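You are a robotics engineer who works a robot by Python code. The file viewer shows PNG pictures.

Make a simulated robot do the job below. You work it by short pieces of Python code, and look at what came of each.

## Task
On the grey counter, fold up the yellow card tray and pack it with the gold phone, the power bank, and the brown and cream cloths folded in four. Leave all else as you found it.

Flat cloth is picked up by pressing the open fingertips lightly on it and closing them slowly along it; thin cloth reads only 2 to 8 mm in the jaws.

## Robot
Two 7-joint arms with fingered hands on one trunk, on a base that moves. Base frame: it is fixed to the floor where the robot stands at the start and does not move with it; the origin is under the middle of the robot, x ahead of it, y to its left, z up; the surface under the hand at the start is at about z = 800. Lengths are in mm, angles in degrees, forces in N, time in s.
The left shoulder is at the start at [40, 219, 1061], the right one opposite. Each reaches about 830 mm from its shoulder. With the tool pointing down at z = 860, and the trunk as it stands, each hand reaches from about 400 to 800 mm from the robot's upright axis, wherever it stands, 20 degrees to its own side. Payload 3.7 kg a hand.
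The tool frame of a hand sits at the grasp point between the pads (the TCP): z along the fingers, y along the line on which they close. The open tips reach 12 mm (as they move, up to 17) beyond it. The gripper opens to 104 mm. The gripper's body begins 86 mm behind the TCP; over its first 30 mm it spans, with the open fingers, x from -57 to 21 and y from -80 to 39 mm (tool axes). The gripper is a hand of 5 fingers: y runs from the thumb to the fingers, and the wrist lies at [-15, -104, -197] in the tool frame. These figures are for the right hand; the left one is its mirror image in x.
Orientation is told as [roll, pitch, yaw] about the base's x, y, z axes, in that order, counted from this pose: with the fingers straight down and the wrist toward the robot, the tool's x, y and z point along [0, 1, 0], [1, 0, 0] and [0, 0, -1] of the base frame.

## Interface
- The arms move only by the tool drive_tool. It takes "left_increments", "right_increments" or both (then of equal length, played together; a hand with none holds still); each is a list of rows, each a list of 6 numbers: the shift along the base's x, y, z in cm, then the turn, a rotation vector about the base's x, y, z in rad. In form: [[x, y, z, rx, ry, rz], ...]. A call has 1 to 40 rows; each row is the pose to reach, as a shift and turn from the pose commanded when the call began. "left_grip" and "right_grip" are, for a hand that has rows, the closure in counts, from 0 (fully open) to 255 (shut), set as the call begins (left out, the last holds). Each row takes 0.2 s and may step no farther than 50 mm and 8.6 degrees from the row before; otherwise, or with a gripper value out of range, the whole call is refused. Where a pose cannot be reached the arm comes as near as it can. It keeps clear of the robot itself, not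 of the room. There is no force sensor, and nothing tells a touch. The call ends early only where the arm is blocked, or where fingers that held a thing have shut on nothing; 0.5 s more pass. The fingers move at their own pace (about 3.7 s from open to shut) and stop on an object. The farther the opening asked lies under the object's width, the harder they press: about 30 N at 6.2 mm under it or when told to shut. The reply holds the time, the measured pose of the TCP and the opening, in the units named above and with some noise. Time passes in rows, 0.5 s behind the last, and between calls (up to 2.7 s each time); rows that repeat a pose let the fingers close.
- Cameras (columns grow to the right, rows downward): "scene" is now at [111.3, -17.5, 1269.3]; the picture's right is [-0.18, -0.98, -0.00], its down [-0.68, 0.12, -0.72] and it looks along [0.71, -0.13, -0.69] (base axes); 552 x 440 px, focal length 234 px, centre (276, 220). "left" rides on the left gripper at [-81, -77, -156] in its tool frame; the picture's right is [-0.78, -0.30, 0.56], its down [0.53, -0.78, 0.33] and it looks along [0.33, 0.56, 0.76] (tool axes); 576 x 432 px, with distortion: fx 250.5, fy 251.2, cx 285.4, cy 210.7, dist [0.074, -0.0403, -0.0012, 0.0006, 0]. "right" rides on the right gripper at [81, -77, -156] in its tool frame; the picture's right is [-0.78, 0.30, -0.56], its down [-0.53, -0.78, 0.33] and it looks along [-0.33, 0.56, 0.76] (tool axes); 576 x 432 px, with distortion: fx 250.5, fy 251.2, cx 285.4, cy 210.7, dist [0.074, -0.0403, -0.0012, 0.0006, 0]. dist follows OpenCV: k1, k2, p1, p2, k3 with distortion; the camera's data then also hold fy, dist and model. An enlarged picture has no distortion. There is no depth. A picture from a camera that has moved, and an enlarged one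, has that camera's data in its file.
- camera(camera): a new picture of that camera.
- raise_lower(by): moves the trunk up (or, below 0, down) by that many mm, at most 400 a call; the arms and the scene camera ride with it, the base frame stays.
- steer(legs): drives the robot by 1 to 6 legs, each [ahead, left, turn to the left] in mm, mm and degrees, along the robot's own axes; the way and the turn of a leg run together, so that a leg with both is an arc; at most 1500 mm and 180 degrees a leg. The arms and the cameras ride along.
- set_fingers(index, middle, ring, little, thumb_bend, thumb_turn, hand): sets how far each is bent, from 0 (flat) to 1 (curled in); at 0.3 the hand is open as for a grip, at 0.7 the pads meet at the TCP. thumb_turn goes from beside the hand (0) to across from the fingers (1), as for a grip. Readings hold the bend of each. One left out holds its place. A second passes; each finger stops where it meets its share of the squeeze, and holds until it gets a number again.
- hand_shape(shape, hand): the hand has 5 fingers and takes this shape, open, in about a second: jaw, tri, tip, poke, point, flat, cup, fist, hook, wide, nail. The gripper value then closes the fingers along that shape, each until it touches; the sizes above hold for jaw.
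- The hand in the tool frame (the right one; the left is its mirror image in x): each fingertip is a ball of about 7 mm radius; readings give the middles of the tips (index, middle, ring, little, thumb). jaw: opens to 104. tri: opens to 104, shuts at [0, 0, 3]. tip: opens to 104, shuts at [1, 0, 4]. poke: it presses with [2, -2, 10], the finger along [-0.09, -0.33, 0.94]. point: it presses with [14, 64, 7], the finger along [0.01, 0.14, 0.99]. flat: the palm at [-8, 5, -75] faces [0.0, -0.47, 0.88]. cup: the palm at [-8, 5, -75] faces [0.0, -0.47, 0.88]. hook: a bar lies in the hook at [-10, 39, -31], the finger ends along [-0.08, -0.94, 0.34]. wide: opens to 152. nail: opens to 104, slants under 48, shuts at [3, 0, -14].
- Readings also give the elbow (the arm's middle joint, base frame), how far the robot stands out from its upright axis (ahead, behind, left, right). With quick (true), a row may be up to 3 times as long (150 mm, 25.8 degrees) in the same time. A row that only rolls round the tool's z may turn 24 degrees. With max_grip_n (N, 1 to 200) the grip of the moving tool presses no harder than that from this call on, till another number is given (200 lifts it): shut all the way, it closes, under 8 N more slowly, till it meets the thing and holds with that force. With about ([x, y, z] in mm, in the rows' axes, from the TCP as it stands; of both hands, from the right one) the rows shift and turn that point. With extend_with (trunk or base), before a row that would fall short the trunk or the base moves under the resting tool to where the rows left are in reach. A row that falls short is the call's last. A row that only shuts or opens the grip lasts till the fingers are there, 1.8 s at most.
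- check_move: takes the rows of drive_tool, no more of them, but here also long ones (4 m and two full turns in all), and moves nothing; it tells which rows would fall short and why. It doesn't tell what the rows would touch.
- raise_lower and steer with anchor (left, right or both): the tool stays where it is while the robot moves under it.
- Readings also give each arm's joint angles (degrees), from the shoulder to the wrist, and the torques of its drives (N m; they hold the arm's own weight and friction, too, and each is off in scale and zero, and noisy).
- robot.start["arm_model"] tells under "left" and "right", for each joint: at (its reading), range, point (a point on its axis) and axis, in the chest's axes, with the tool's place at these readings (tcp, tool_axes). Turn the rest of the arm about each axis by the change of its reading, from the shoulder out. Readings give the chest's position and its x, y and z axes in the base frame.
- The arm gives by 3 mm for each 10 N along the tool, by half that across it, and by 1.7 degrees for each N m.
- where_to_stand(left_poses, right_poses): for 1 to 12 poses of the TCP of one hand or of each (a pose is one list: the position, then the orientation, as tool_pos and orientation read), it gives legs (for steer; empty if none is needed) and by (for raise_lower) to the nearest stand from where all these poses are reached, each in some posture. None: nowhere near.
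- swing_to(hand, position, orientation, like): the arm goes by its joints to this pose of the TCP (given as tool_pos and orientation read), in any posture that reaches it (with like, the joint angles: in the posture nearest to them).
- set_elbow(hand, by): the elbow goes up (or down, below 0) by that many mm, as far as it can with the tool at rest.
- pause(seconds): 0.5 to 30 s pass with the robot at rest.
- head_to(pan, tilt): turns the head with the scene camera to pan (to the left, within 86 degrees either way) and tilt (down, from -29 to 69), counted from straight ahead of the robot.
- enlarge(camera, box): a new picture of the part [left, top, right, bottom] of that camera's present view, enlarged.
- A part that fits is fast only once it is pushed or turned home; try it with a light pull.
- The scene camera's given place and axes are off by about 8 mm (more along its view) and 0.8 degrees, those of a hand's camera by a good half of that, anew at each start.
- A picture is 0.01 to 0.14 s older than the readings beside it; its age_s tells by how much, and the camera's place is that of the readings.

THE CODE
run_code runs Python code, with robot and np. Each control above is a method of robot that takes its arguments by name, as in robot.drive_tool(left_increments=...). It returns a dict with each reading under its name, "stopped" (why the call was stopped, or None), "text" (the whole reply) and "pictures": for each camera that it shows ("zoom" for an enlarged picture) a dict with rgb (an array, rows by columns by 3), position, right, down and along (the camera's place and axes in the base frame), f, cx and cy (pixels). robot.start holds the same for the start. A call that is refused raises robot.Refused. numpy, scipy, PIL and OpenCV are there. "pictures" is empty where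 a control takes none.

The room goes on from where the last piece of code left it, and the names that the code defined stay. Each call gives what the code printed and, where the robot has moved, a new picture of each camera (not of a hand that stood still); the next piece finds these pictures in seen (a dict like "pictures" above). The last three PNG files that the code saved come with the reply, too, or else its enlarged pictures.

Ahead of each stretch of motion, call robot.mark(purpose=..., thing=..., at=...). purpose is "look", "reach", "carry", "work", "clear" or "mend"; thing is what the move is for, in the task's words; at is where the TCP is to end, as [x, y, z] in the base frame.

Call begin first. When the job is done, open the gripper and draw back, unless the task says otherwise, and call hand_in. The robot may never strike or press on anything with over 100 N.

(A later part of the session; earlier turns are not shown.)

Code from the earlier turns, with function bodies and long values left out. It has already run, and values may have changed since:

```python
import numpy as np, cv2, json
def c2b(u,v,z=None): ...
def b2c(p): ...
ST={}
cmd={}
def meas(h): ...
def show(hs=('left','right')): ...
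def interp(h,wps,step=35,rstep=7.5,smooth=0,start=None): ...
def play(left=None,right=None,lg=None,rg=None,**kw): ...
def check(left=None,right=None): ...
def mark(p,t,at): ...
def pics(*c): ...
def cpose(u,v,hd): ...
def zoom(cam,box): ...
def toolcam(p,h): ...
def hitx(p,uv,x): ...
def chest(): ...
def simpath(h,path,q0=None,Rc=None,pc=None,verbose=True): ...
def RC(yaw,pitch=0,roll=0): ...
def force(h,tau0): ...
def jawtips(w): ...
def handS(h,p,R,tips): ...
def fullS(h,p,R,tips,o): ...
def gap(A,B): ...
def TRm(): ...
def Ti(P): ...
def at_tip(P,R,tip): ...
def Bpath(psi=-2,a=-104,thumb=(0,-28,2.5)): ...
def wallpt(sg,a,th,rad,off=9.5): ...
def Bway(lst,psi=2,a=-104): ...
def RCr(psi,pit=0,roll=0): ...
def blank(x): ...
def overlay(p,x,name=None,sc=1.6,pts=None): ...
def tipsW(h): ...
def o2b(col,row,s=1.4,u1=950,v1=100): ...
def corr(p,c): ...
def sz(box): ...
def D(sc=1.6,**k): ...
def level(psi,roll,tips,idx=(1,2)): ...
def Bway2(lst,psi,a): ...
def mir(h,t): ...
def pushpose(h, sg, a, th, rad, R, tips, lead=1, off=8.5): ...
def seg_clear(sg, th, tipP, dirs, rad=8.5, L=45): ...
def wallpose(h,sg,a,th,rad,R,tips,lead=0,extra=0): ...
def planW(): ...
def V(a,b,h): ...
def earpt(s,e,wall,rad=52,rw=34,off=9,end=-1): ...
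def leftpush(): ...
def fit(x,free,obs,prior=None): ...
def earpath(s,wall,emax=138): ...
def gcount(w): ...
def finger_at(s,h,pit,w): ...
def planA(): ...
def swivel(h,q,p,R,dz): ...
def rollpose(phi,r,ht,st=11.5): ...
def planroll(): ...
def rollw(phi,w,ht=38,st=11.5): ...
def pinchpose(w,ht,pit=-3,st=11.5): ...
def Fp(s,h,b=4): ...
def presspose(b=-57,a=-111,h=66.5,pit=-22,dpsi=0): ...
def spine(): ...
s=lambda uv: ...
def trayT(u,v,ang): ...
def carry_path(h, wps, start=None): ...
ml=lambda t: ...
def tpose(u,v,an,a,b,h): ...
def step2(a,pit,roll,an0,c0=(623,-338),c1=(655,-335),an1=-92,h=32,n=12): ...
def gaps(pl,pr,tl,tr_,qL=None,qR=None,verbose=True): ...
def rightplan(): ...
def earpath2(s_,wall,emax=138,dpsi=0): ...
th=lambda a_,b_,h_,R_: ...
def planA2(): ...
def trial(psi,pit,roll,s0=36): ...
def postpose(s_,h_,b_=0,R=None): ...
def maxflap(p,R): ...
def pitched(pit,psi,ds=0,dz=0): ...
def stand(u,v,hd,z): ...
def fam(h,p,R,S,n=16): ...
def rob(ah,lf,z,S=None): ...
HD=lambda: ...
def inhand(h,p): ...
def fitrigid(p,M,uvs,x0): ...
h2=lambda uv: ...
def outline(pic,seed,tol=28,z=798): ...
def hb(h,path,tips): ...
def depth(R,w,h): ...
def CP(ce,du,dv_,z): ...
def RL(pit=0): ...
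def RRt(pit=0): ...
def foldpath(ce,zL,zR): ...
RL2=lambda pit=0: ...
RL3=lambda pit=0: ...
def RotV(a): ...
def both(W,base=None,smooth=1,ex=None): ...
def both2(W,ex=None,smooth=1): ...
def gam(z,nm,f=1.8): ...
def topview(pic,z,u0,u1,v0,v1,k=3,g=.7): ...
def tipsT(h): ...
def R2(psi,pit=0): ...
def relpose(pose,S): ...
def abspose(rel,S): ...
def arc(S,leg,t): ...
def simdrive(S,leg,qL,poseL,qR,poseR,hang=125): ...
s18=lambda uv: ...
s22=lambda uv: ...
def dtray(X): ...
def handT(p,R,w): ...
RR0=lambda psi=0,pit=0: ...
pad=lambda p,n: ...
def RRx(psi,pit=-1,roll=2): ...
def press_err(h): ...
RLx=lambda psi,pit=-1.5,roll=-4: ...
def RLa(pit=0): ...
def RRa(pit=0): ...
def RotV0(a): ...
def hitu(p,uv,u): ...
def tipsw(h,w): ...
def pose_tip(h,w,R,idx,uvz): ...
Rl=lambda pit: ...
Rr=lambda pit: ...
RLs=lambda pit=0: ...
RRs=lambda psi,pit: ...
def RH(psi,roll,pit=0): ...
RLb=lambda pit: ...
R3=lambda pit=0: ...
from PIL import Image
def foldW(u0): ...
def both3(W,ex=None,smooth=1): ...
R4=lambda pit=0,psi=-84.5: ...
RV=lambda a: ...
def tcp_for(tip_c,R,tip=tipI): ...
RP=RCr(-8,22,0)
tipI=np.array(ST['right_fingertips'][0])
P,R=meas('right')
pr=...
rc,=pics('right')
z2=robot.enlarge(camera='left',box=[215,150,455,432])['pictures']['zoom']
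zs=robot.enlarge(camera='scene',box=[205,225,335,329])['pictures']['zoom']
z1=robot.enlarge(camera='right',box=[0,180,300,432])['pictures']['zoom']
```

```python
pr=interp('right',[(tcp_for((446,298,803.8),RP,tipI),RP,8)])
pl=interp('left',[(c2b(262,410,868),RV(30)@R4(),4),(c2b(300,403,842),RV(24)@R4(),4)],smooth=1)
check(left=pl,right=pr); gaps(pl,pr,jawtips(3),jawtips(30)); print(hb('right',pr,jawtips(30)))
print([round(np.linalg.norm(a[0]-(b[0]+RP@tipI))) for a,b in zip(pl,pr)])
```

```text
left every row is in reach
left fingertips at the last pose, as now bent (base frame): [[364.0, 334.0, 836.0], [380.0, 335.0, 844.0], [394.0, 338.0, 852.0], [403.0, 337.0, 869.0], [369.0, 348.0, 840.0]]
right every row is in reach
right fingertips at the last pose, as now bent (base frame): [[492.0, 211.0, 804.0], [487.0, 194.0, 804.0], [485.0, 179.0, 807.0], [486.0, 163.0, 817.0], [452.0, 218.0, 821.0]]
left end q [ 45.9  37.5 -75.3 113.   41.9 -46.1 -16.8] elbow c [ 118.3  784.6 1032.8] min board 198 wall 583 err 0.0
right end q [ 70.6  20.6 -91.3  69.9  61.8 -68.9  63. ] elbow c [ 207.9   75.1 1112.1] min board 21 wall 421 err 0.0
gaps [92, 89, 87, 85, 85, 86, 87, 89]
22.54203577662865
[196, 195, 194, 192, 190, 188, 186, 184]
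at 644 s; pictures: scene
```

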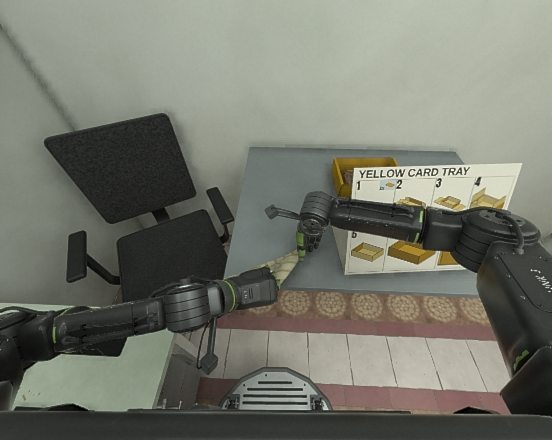

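```python
pr=[]
for t in np.linspace(0,1,9)[1:]:
    Rr=RCr(-8,22-9*t,0); pr.append((tcp_for((370+74*t,308-9*t,803.7),Rr,tipI),Rr))
RP=Rr
gaps(pl,pr,jawtips(3),jawtips(30)); print(hb('right',pr,jawtips(30)))
mark('mend','cream cloth',pr[-1][0])
r=play(pl,pr); print('press',press_err('right')); show()
rc,=pics('right'); gam(rc,'rc.png',2)
zs=robot.enlarge(camera='scene',box=[205,205,335,309])['pictures']['zoom']; gam(zs,'zs.png',2)
```

```text
left end q [ 45.9  37.5 -75.3 113.   41.9 -46.1 -16.8] elbow c [ 118.3  784.6 1032.8] min board 198 wall 583 err 0.0
right end q [ 69.7  23.8 -93.9  79.9  49.6 -67.   74.4] elbow c [ 200.6   58.5 1108.8] min board 40 wall 439 err 0.0
gaps [87, 81, 74, 69, 64, 62, 59, 58]
38.76492820455229
press 2.8510335517725025
t 645.7 stopped None base [-42.9, 403.5, -10.6] chest z 1212.0
left pos [369.5 342.2 841.6] c [301.  403.8 841.6] ori [22.7, -3.3, -95.9] err [ 1.1  0.6 -0.4] w 2.5 jaw
    q [46.6, 38.0, -76.1, 113.4, 42.0, -45.6, -16.1] elbow c [ 120.   786.  1035.9] clear board 199 wall 584
right pos [470.6 214.5 815.3] c [423.6 296.7 815.3] ori [0.1, 12.6, -18.2] err [1.1 1.  2.9] w 29.0 jaw
    q [69.5, 24.1, -92.9, 81.2, 48.5, -67.9, 74.6] elbow c [ 200.2   55.3 1107.1] clear board 42 wall 440
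at 646 s; pictures: scene, right, left, rc.png, zs.png
```

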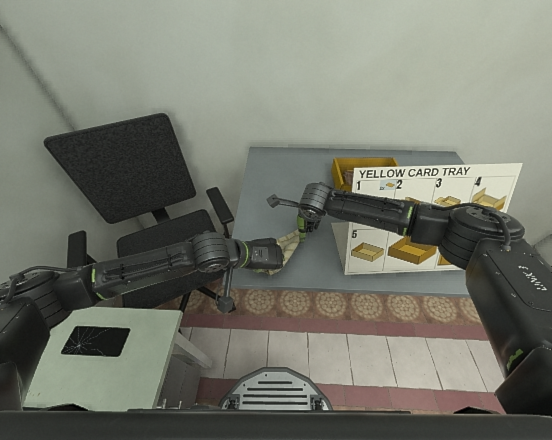

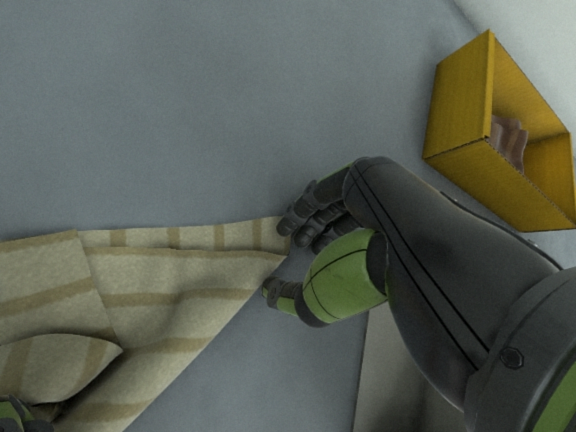

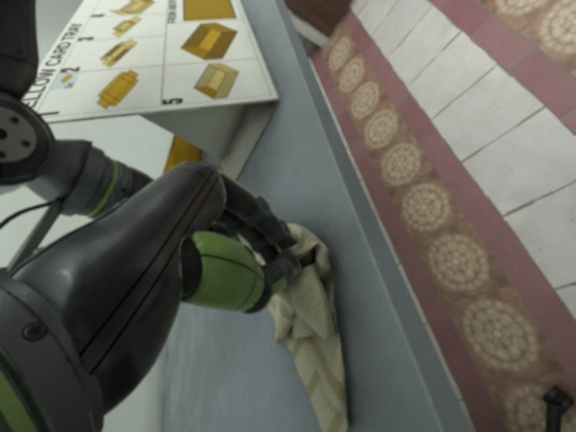

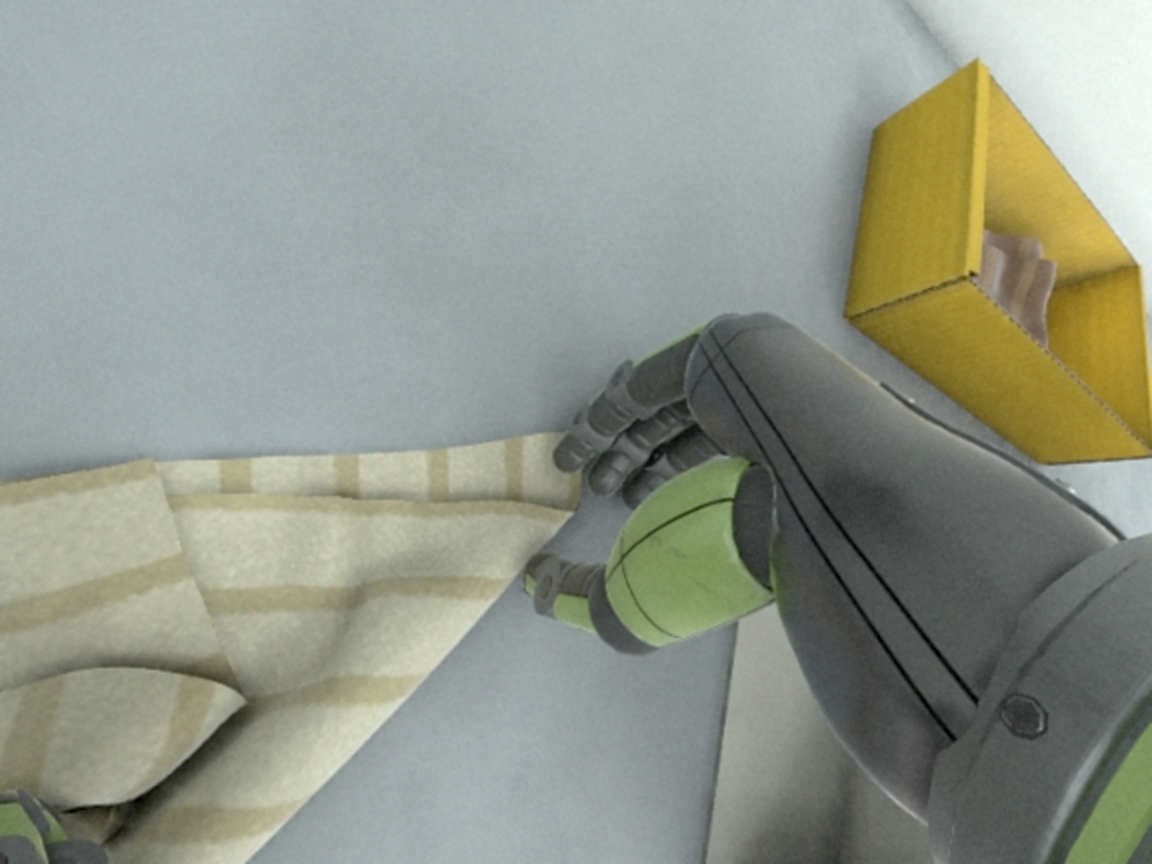

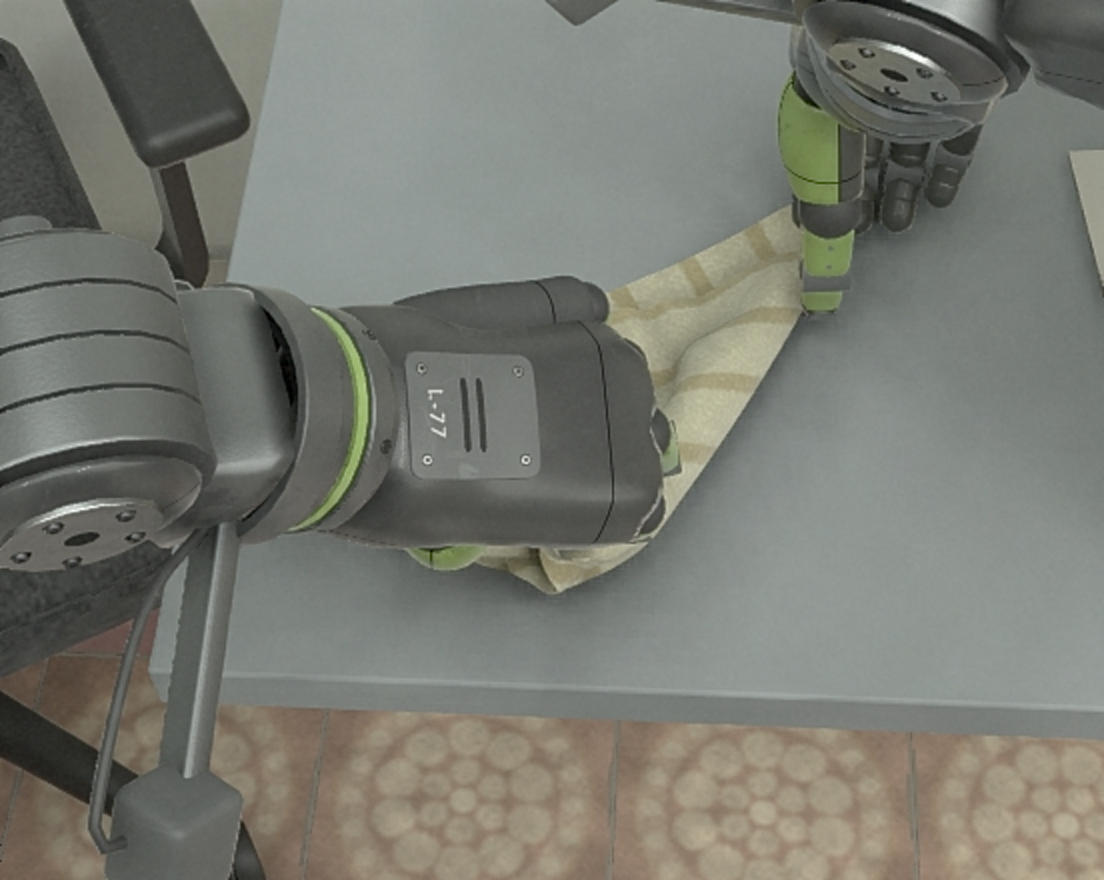

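```python
RLp=RCr(5,-1.3,-2)
pl=[cmd['left']]*4+interp('left',[(c2b(293,410,875),None,2),(c2b(300,460,895),RV(8)@RCr(-45,-1,-2)),(c2b(335,505,862),RLp)],step=25,rstep=7.5,smooth=1)
check(left=pl); gaps(pl,[cmd['right']],jawtips(34),jawtips(30))
mark('mend','cream cloth',pl[-1][0])
r=play(pl,lg=gcount(32)); show(('left',)); print('press R',press_err('right'))
lc,rc=pics('left','right'); gam(lc,'lc.png',2)
zs=robot.enlarge(camera='scene',box=[205,205,335,309])['pictures']['zoom']; gam(zs,'zs.png',2)
Image.fromarray(topview(lc,801,250,480,280,560,k=3.4)).save('tl.png')
```

```text
left every row is in reach
left fingertips at the last pose, as now bent (base frame): [[429.0, 429.0, 858.0], [429.0, 446.0, 859.0], [426.0, 462.0, 861.0], [429.0, 478.0, 872.0], [416.0, 435.0, 861.0]]
left end q [ 31.9  32.4 -53.3 117.8  12.3 -88.9  63.6] elbow c [ 82.  763.3 983.7] min board 198 wall 549 err 0.0
right end q [ 69.1  23.9 -92.9  80.1  49.  -67.5  74.1] elbow c [ 199.9   58.  1105.9] min board 40 wall 439 err 0.0
gaps [58, 58, 58, 58, 51, 47, 40, 37, 38, 42, 49, 53, 55, 57, 61, 67, 74, 82, 78]
t 650.6 stopped None base [-42.9, 403.5, -10.6] chest z 1211.8
left pos [422.2 436.6 862.2] c [335.6 506.2 862.2] ori [-2.3, -1.2, -5.4] err [0.8 1.1 0.2] w 32.8 jaw
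    q [31.5, 32.7, -52.7, 118.4, 12.5, -88.9, 63.5] elbow c [ 80.  764.5 984.1] clear board 234 wall 550
press R 2.1510335517725707
at 651 s; pictures: scene, left, lc.png, zs.png, tl.png
```

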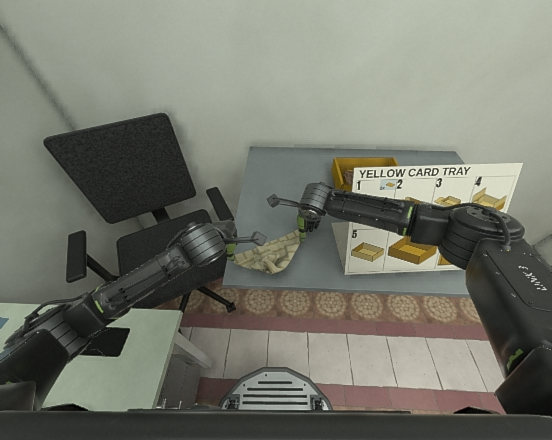

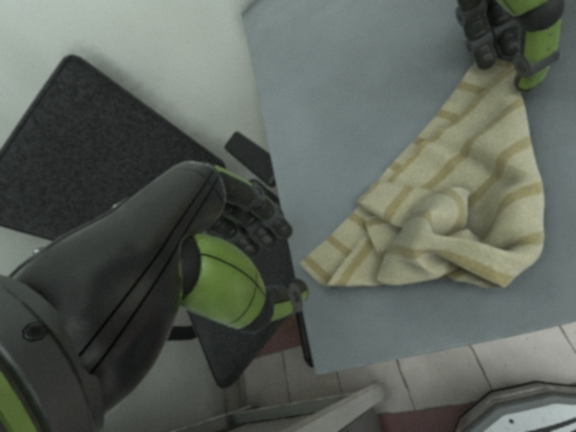

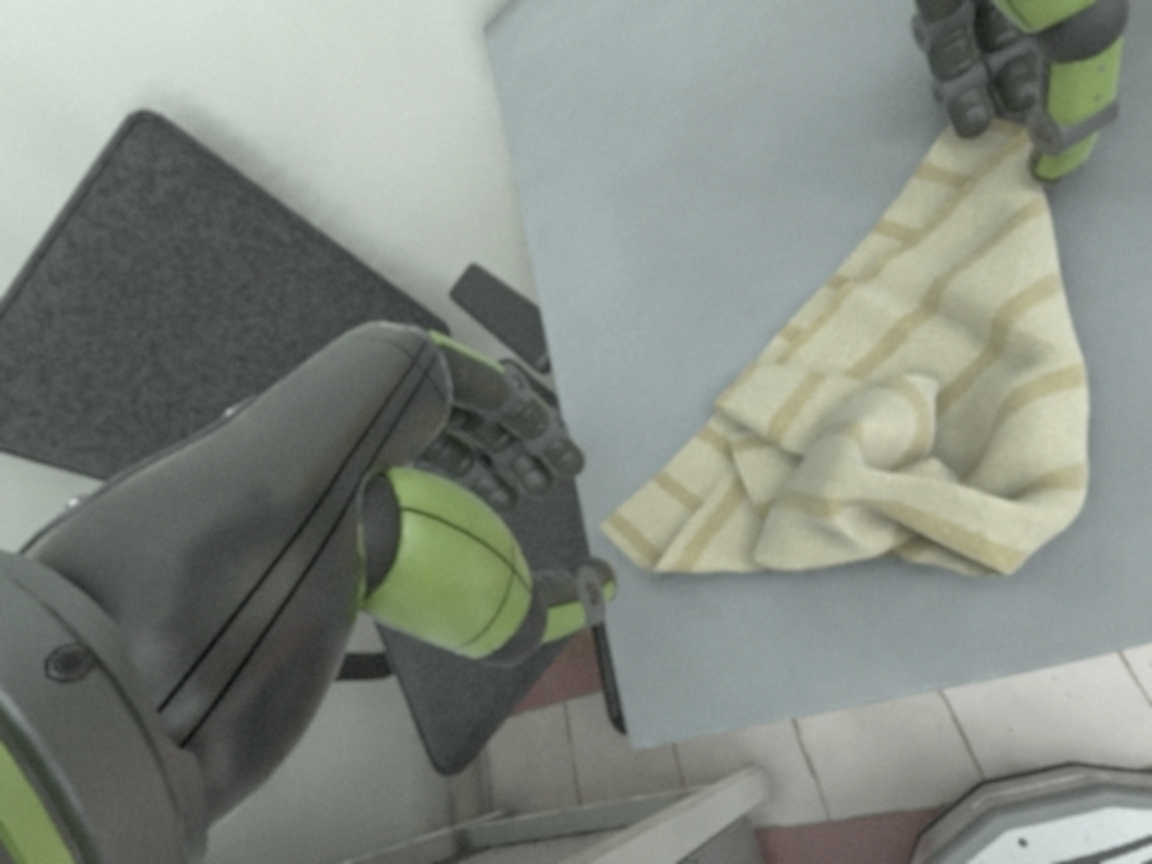

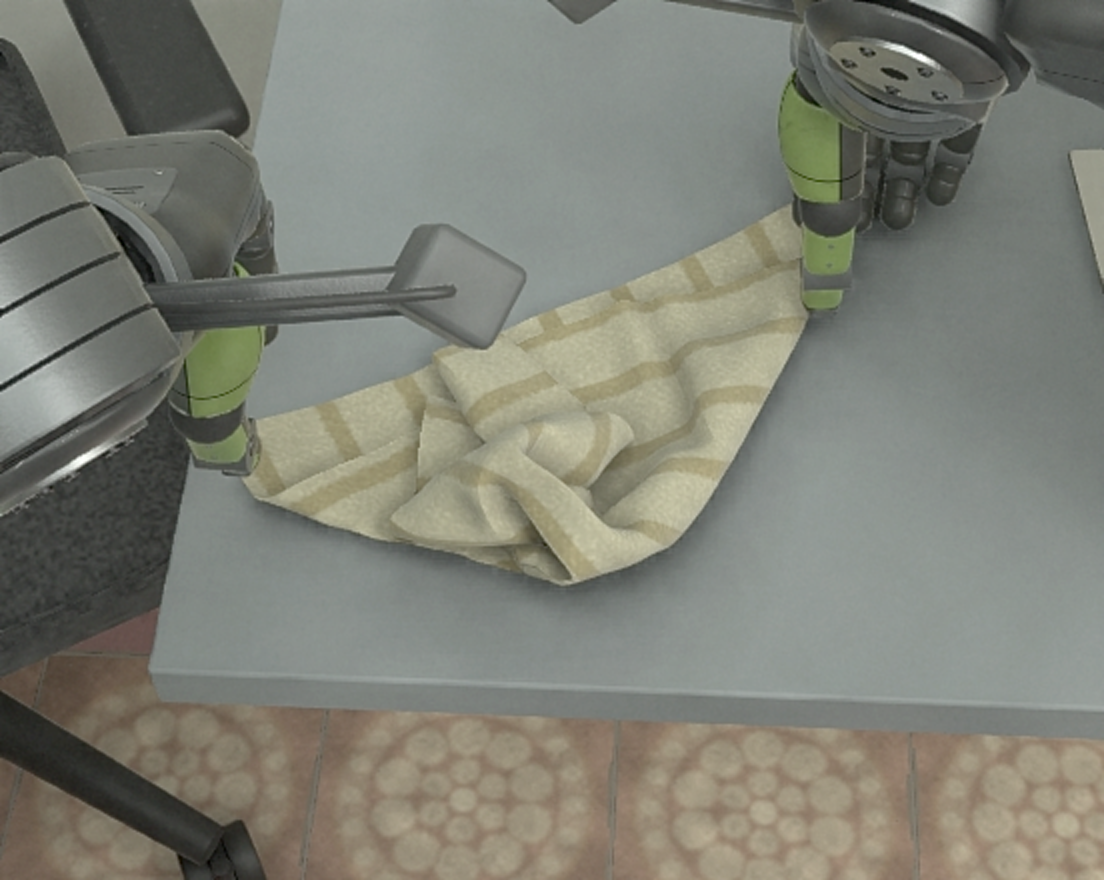

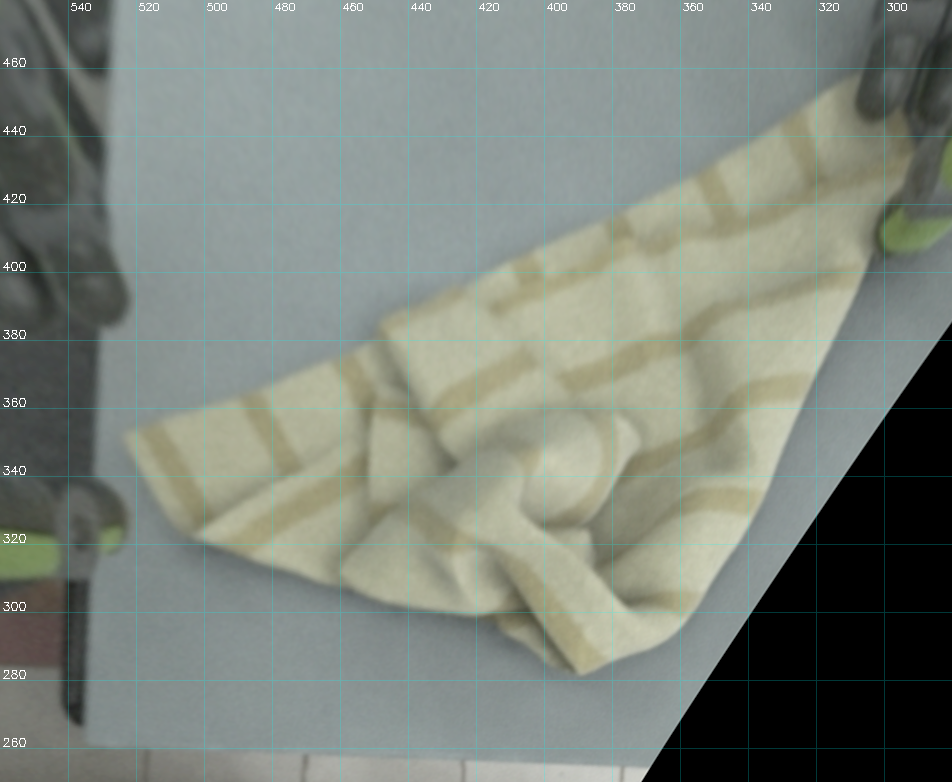

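```python
tipL=np.array([-6,23.5,3.7])
RLP=RCr(8,13,-2.5)
pl=interp('left',[(tcp_for((349,498,826),RLP,tipL),RLP,3),(tcp_for((349,497,806.6),RLP,tipL),RLP,3)])
check(left=pl); gaps(pl,[cmd['right']],jawtips(32),jawtips(30))
mark('mend','cream cloth',pl[-1][0])
r=play(pl); print('press',press_err('left'),press_err('right'))
for h in('left','right'):
    P,R=meas(h); print(h,[b2c(P+R@np.array(t)).round(1).tolist() for t in ST[h+'_fingertips']])
lc,=pics('left'); gam(lc,'lc.png',2)
# plan the slide to the edge
def pins(L0,R0_,L1,R1,psiL0,psiL1,psiR0,psiR1,n,zl,zr,pit=13):
    pl=[];pr=[]
    m0=(np.array(L0)+R0_)/2; m1=(np.array(L1)+R1)/2; d0=np.array(L0)-R0_; d1=np.array(L1)-R1
    a0=np.arctan2(d0[0],d0[1]); a1=np.arctan2(d1[0],d1[1])
    for t in np.linspace(0,1,n+1)[1:]:
        m=m0+(m1-m0)*t; a=a0+(a1-a0)*t; ln=np.linalg.norm(d0)*(1-t)+np.linalg.norm(d1)*t; d=ln/2*np.array([np.sin(a),np.cos(a)])
        Rl=RCr(psiL0+(psiL1-psiL0)*t,pit,-2.5); Rr=RCr(psiR0+(psiR1-psiR0)*t,pit,0)
        pl.append((tcp_for((*(m+d),zl),Rl,tipL),Rl)); pr.append((tcp_for((*(m-d),zr),Rr,tipI),Rr))
    return pl,pr
pl,pr=pins((349,497),(444,299),(277,504),(271,285),8,-4,-8,-16,12,806.8,803.9)
check(left=pl,right=pr); gaps(pl,pr,jawtips(32),jawtips(30)); print(hb('right',pr,jawtips(30)))
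```

```text
left every row is in reach
left fingertips at the last pose, as now bent (base frame): [[434.0, 425.0, 806.0], [434.0, 442.0, 806.0], [436.0, 458.0, 809.0], [442.0, 475.0, 820.0], [388.0, 434.0, 818.0]]
left end q [ 32.1  28.4 -51.2 106.6  23.1 -89.9  61. ] elbow c [ 89.  744.2 976. ] min board 210 wall 536 err 0.0
right end q [ 69.1  24.  -92.9  80.2  48.9 -67.6  74.2] elbow c [ 200.3   57.7 1105.7] min board 40 wall 439 err 0.0
gaps [70, 58, 44, 43, 42, 41]
press 1.1786600633104172 2.2510335517725935
left [[350.0, 496.9, 807.8], [346.3, 513.5, 807.9], [346.0, 530.2, 809.9], [348.4, 547.5, 821.0], [303.6, 497.2, 818.8]]
right [[445.7, 300.0, 806.1], [444.1, 282.0, 807.0], [443.2, 266.5, 810.6], [444.6, 251.0, 820.7], [401.2, 300.4, 817.2]]
left every row is in reach
left fingertips at the last pose, as now bent (base frame): [[364.0, 445.0, 807.0], [368.0, 462.0, 807.0], [373.0, 477.0, 809.0], [382.0, 492.0, 820.0], [322.0, 463.0, 818.0]]
right every row is in reach
right fingertips at the last pose, as now bent (base frame): [[318.0, 230.0, 804.0], [311.0, 214.0, 804.0], [305.0, 200.0, 807.0], [303.0, 184.0, 818.0], [277.0, 244.0, 815.0]]
left end q [ 26.1  37.8 -53.6 120.8  25.1 -86.8  56.9] elbow c [ 51.1 789.  983.6] min board 215 wall 542 err 0.1
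right end q [ 61.9  35.6 -97.5 118.9  34.7 -87.  105.4] elbow c [ 158.    -0.3 1084.3] min board 31 wall 453 err 0.0
gaps [37, 33, 29, 25, 21, 18, 14, 11, 8, 5, 2, 0]
23.417225581251586
at 652 s; pictures: scene, left, lc.png
```

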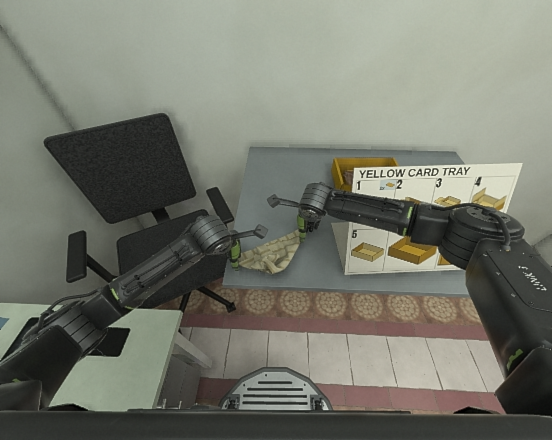

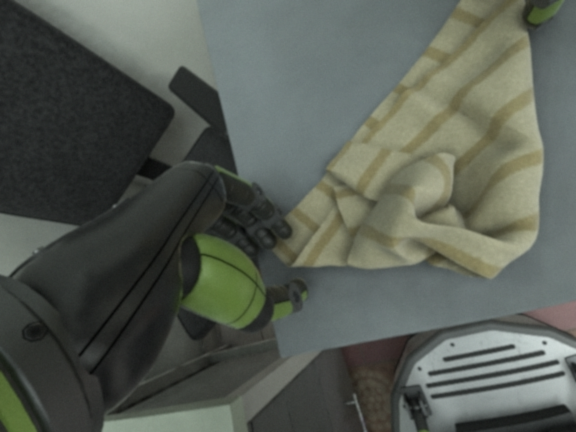

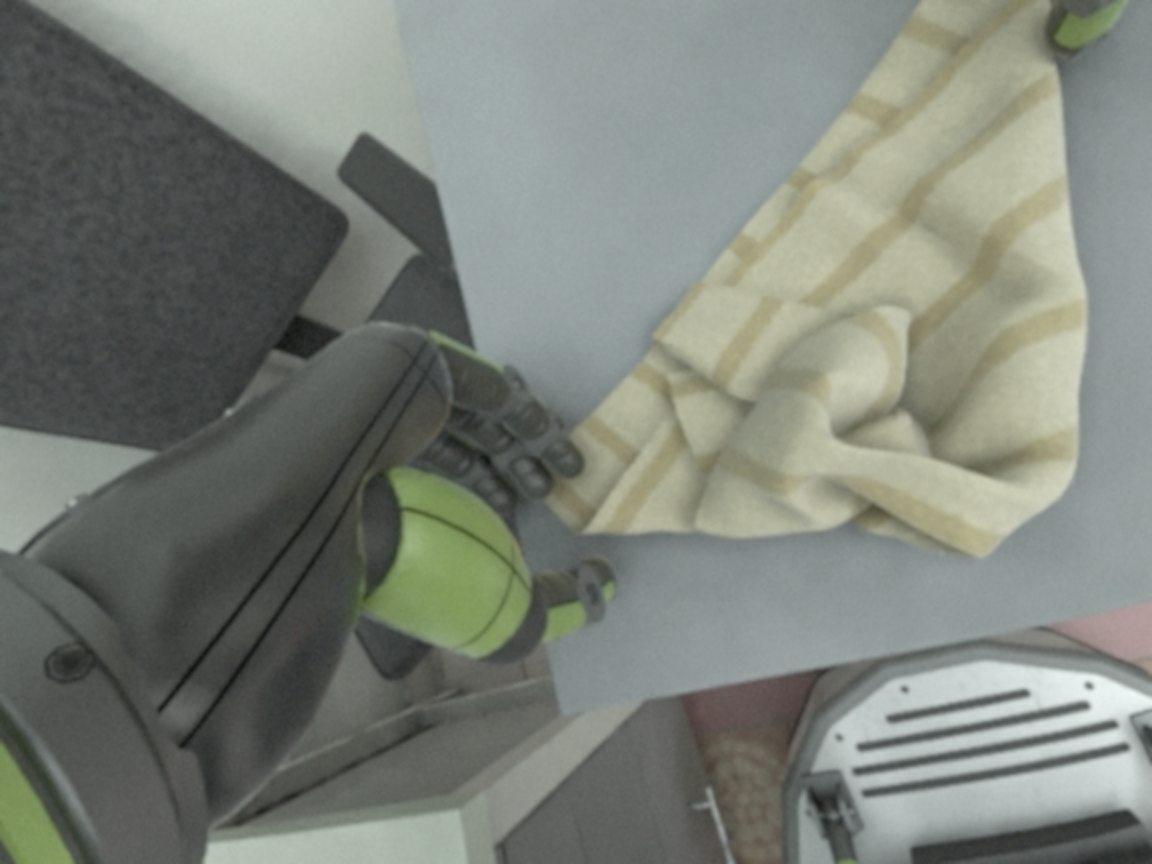

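```python
pl,pr=pins((349,497),(444,299),(277,504),(271,285),8,-2,-8,-6,12,805.3,803.6)
pl=[(tcp_for((349,497,805.3),RLP,tipL),RLP)]+pl; pr=[cmd['right']]+pr
check(left=pl,right=pr); gaps(pl,pr,jawtips(32),jawtips(30)); print(hb('right',pr,jawtips(30)))
mark('mend','cream cloth',pl[-1][0])
r=play(pl[:8],pr[:8]); print('press',press_err('left'),press_err('right'))
zs=robot.enlarge(camera='scene',box=[205,215,335,319])['pictures']['zoom']; gam(zs,'zs.png',2)
lc,rc=pics('left','right'); gam(lc,'lc.png',1.5); gam(rc,'rc.png',1.5)
```

```text
left every row is in reach
left fingertips at the last pose, as now bent (base frame): [[364.0, 445.0, 805.0], [367.0, 462.0, 806.0], [372.0, 477.0, 807.0], [380.0, 493.0, 819.0], [321.0, 461.0, 816.0]]
right every row is in reach
right fingertips at the last pose, as now bent (base frame): [[318.0, 230.0, 803.0], [313.0, 213.0, 804.0], [311.0, 198.0, 807.0], [311.0, 182.0, 818.0], [275.0, 237.0, 814.0]]
left end q [ 25.7  37.2 -53.6 120.7  24.  -87.7  58.8] elbow c [ 50.4 786.4 981.1] min board 210 wall 536 err 0.1
right end q [ 63.   38.2 -98.7 119.6  34.2 -81.1  96. ] elbow c [ 153.3  -12.  1092. ] min board 29 wall 439 err 0.0
gaps [41, 36, 30, 25, 21, 16, 12, 9, 6, 4, 2, 1, 0]
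24.138225639870065
press 2.678660063310531 1.8510335517726162
at 654 s; pictures: scene, right, left, zs.png, lc.png, rc.png
```

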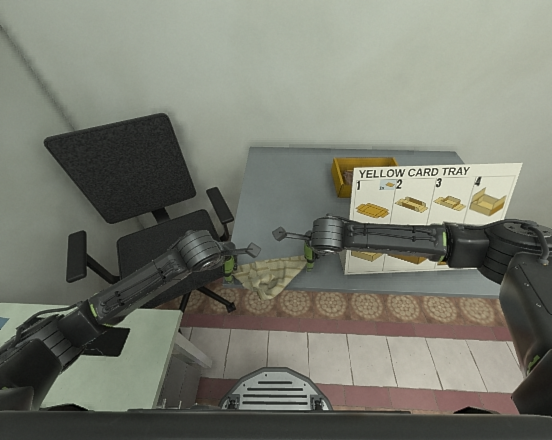

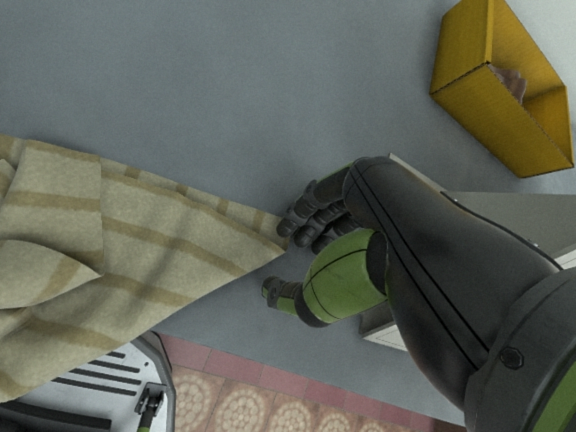

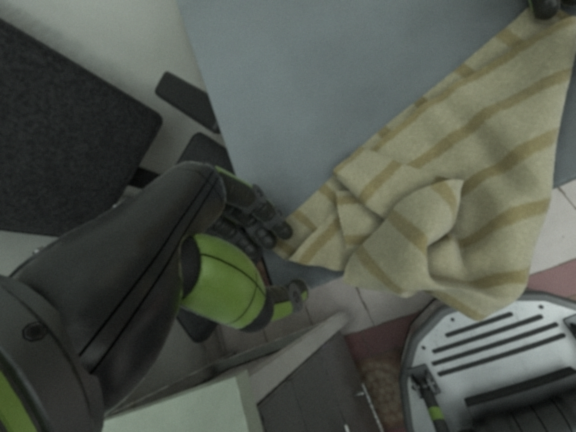

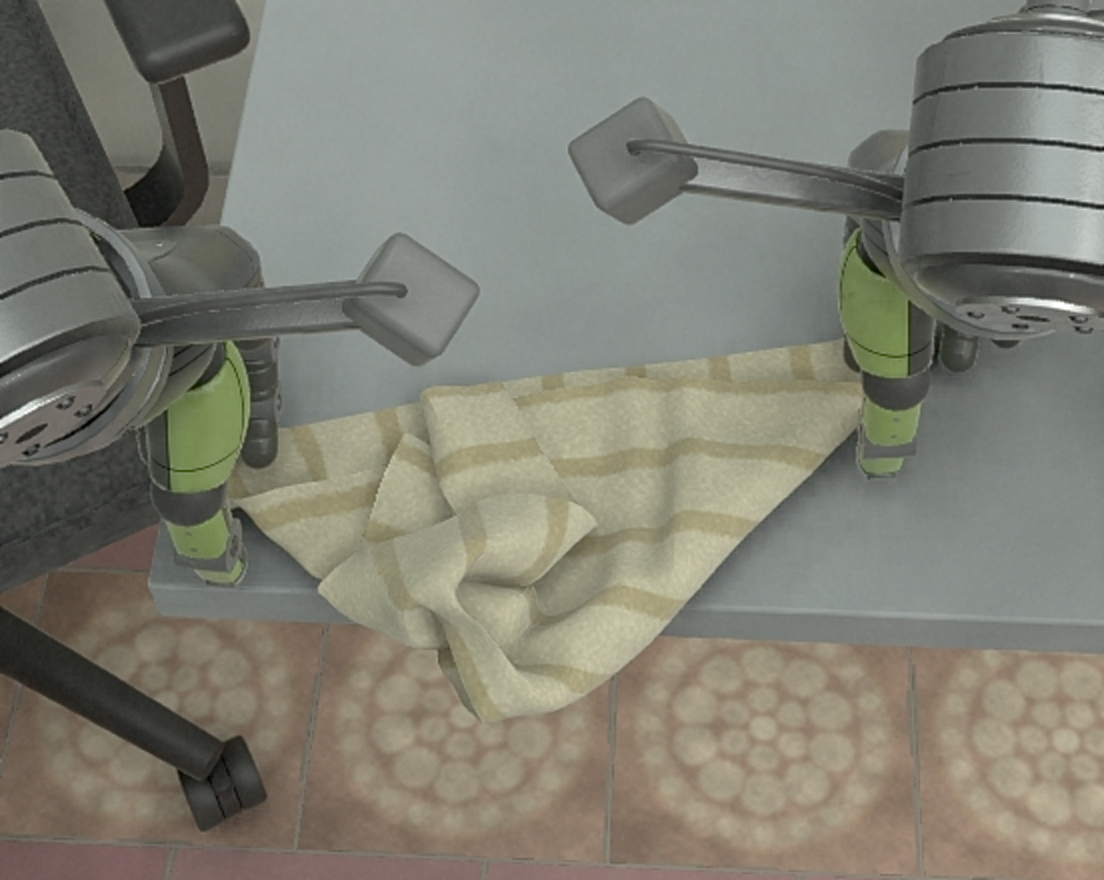

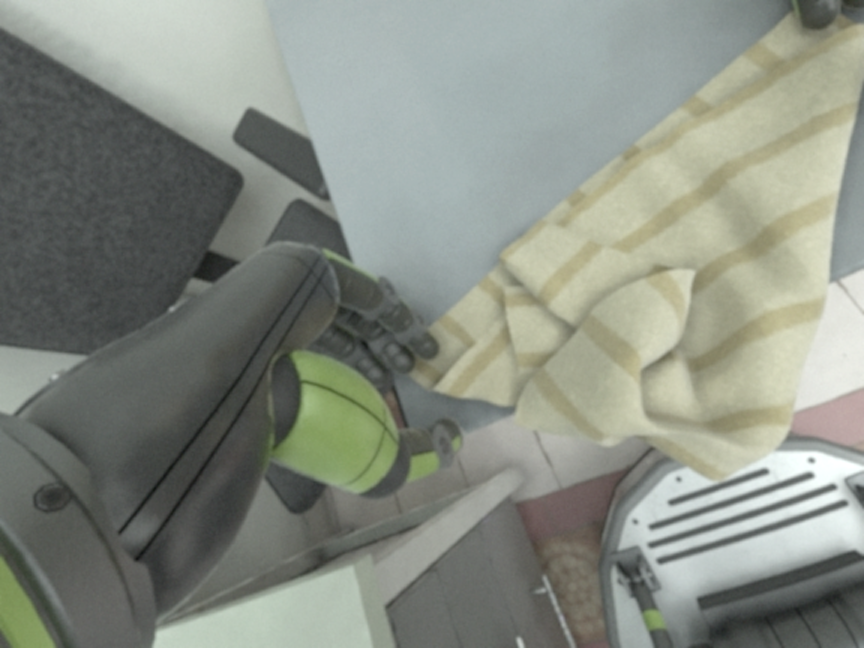

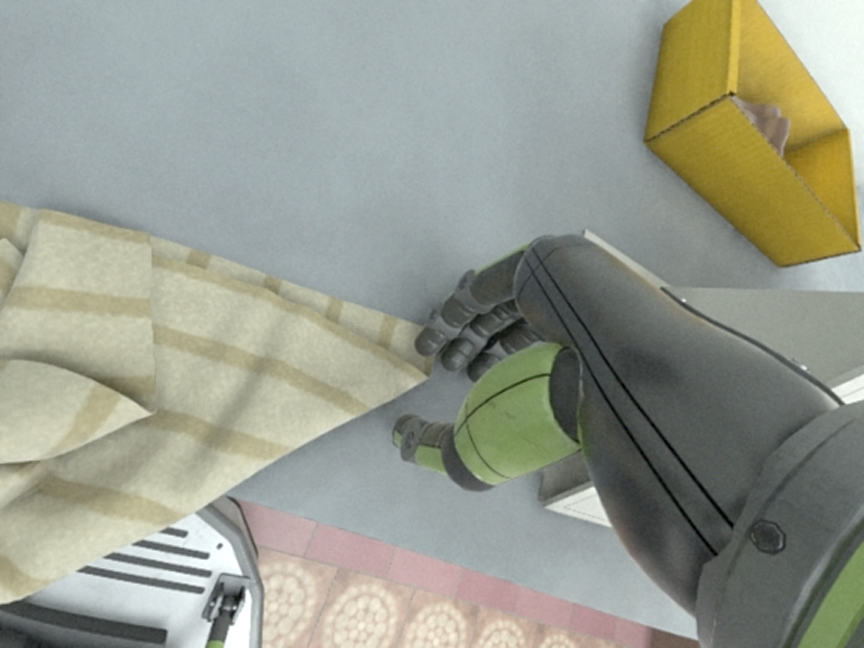

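```python
pr2_=[(p-np.array([0,0,.5]),R) for p,R in pr[8:]]
r=play(pl[8:]+[pl[-1]]*3,pr2_+[pr2_[-1]]*3); print('press',press_err('left'),press_err('right'))
zs=robot.enlarge(camera='scene',box=[195,225,345,365])['pictures']['zoom']; gam(zs,'zs.png',2)
lc,rc=pics('left','right'); gam(lc,'lc.png',1.5); gam(rc,'rc.png',1.5)
```

```text
press 2.678660063310531 2.6510335517725707
at 657 s; pictures: scene, right, left, zs.png, lc.png, rc.png
```

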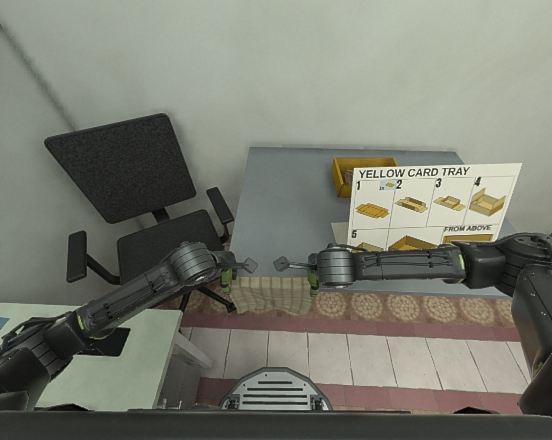

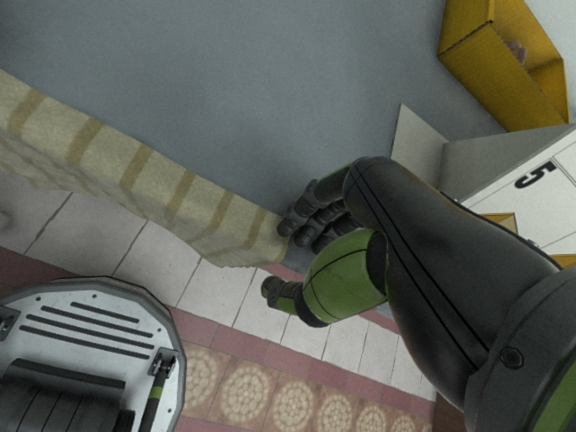

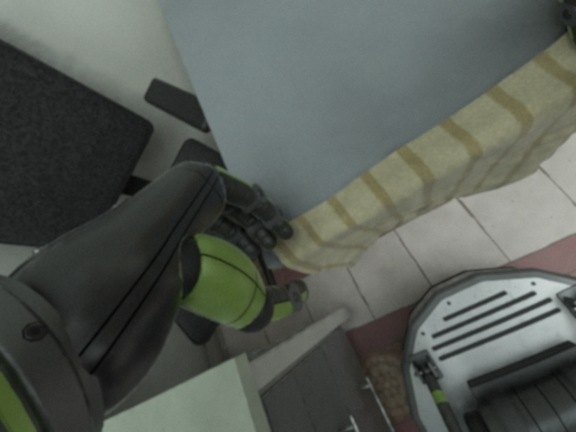

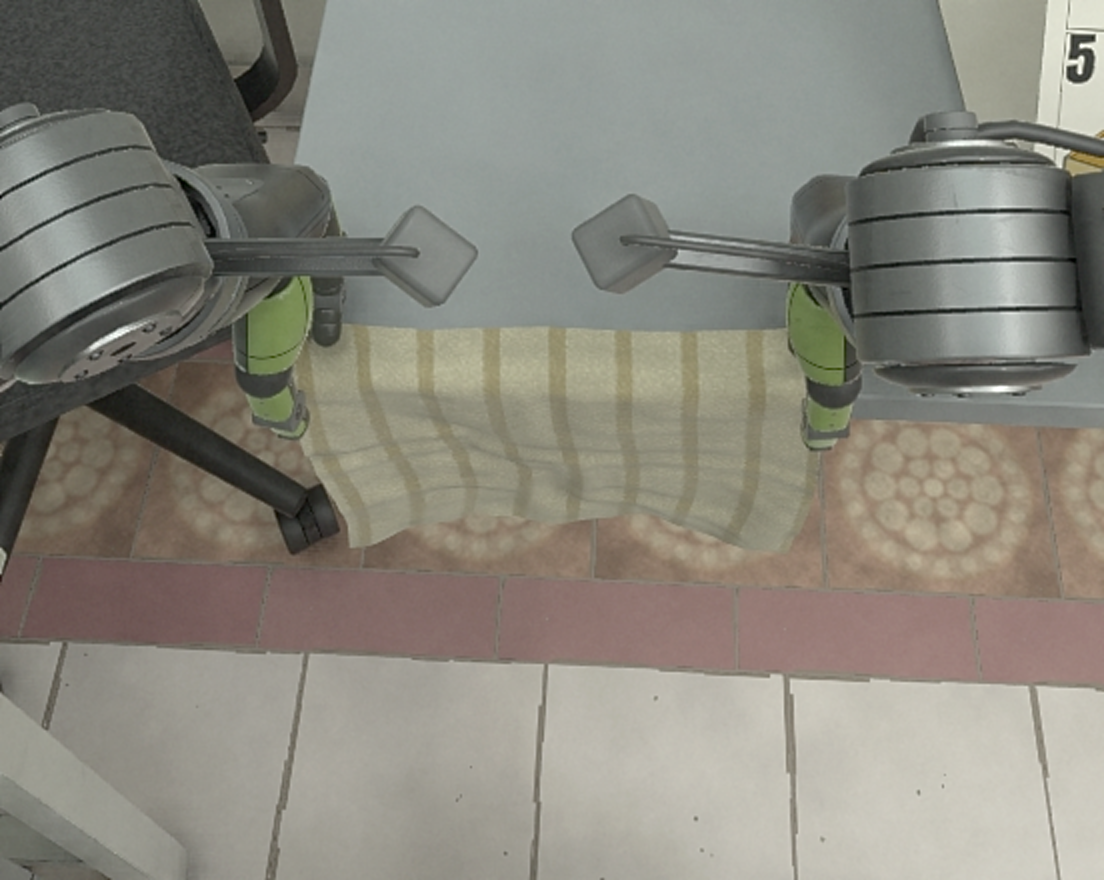

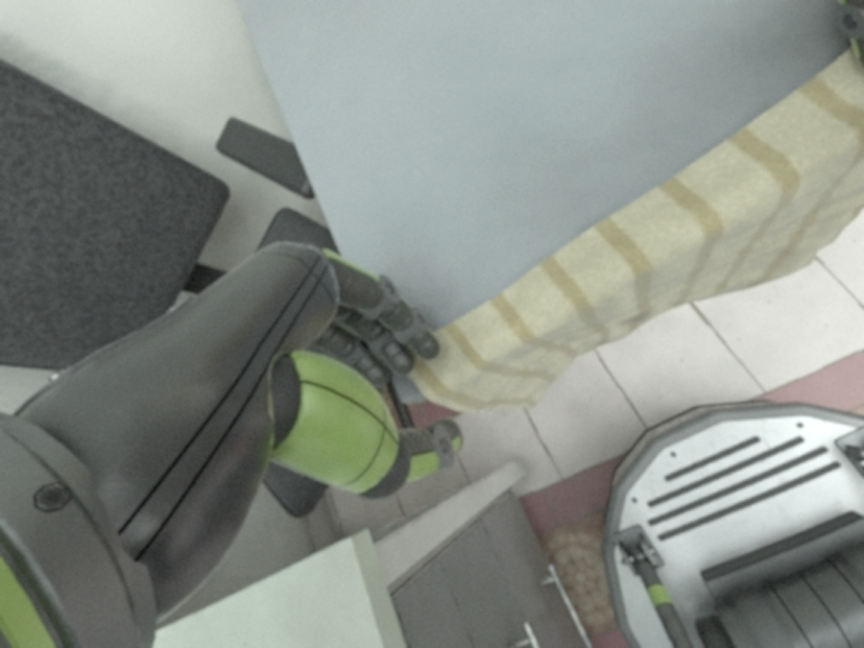

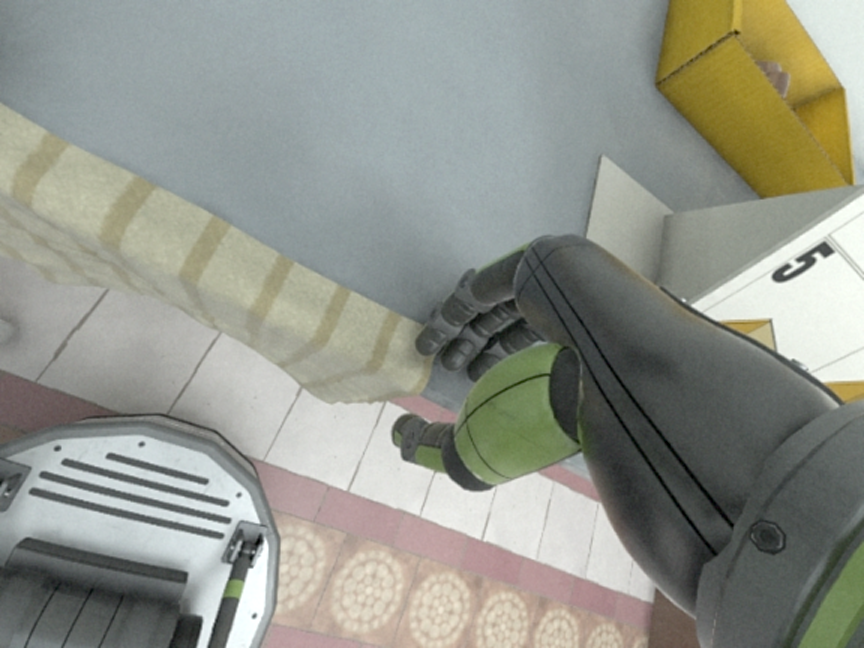

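```python
def pins2(ts,L0,R0_,L1,R1,zl,zr,pit0,pit1):
    pl=[];pr=[]
    for t in ts:
        Rl=RCr(-2,pit0+(pit1-pit0)*t,-2.5); Rr=RCr(-6,pit0+(pit1-pit0)*t,0)
        pl.append((tcp_for((*(np.array(L0)*(1-t)+np.array(L1)*t),zl),Rl,tipL),Rl)); pr.append((tcp_for((*(np.array(R0_)*(1-t)+np.array(R1)*t),zr),Rr,tipI),Rr))
    return pl,pr
ts=np.linspace(0,1,15)[1:]; ts=.5*ts+.5*ts*ts*(3-2*ts)
for uu in (455,475):
    pl,pr=pins2(ts,(277,504),(271,285),(uu+8,506),(uu,287.5),805.5,803.4,13,8)
    check(left=pl,right=pr); gaps(pl,pr,jawtips(32),jawtips(30)); print(hb('right',pr,jawtips(30)))
```

```text
left every row is in reach
left fingertips at the last pose, as now bent (base frame): [[547.0, 413.0, 805.0], [551.0, 430.0, 804.0], [555.0, 445.0, 808.0], [562.0, 461.0, 819.0], [504.0, 429.0, 812.0]]
right every row is in reach
right fingertips at the last pose, as now bent (base frame): [[500.0, 199.0, 803.0], [495.0, 182.0, 804.0], [492.0, 167.0, 807.0], [491.0, 152.0, 818.0], [456.0, 206.0, 810.0]]
left end q [ 42.8  24.  -51.1  82.3  29.2 -72.1  41.6] elbow c [ 135.3  721.4 1004.7] min board 213 wall 426 err 0.0
right end q [ 69.4  25.9 -95.4  81.8  43.8 -63.6  75.9] elbow c [ 195.6   47.2 1108.7] min board 26 wall 436 err 0.0
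gaps [0, 0, 0, 0, 0, 0, -1, -1, -1, -1, -1, -1, -2, -2]
23.3586714125964
left every row is in reach
left fingertips at the last pose, as now bent (base frame): [[567.0, 410.0, 805.0], [571.0, 426.0, 804.0], [575.0, 442.0, 808.0], [582.0, 457.0, 819.0], [523.0, 426.0, 812.0]]
right every row is in reach
right fingertips at the last pose, as now bent (base frame): [[520.0, 196.0, 803.0], [515.0, 178.0, 804.0], [512.0, 163.0, 807.0], [511.0, 148.0, 818.0], [475.0, 202.0, 810.0]]
left end q [ 45.2  21.9 -51.   76.4  30.2 -70.2  39.1] elbow c [ 146.6  710.2 1010.7] min board 212 wall 406 err 0.0
right end q [ 69.8  23.7 -94.9  76.1  45.8 -61.6  72.4] elbow c [ 200.7   58.6 1109.4] min board 25 wall 416 err 0.0
gaps [0, 0, 0, 0, 0, 0, -1, -1, -1, -1, -1, -1, -2, -2]
21.46308306021193
at 659 s; pictures: scene
```

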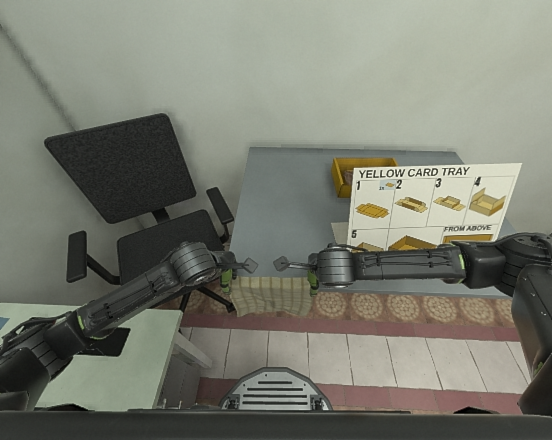

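```python
pl=[(p+np.array([0,0,.8*(i+1)/len(pl)]),R) for i,(p,R) in enumerate(pl)]
mark('mend','cream cloth',pl[-1][0])
r=play(pl,pr); print('press',press_err('left'),press_err('right')); show()
zs=robot.enlarge(camera='scene',box=[195,195,345,325])['pictures']['zoom']; gam(zs,'zs.png',2)
Image.fromarray(topview(zs,799,200,520,240,570,k=2.8)).save('tv.png')
```

```text
press 2.033756761574068 2.476146310786362
t 662.1 stopped None base [-42.9, 403.5, -10.6] chest z 1211.7
left pos [546.8 419.9 815. ] c [461.1 512.5 815. ] ori [-3.0, 7.8, -12.8] err [ 0.5 -0.7  2. ] w 33.5 jaw
    q [44.9, 22.4, -50.4, 77.8, 30.2, -70.7, 39.3] elbow c [ 145.5  712.4 1009. ] clear board 214 wall 407
right pos [498.5 196.4 812.8] c [454.4 284.  812.8] ori [0.2, 7.4, -16.3] err [1.2 0.4 2.5] w 29.3 jaw
    q [69.9, 24.2, -94.2, 77.6, 44.9, -62.3, 72.9] elbow c [ 200.5   54.3 1108. ] clear board 27 wall 417
at 662 s; pictures: scene, right, left, zs.png, tv.png
```

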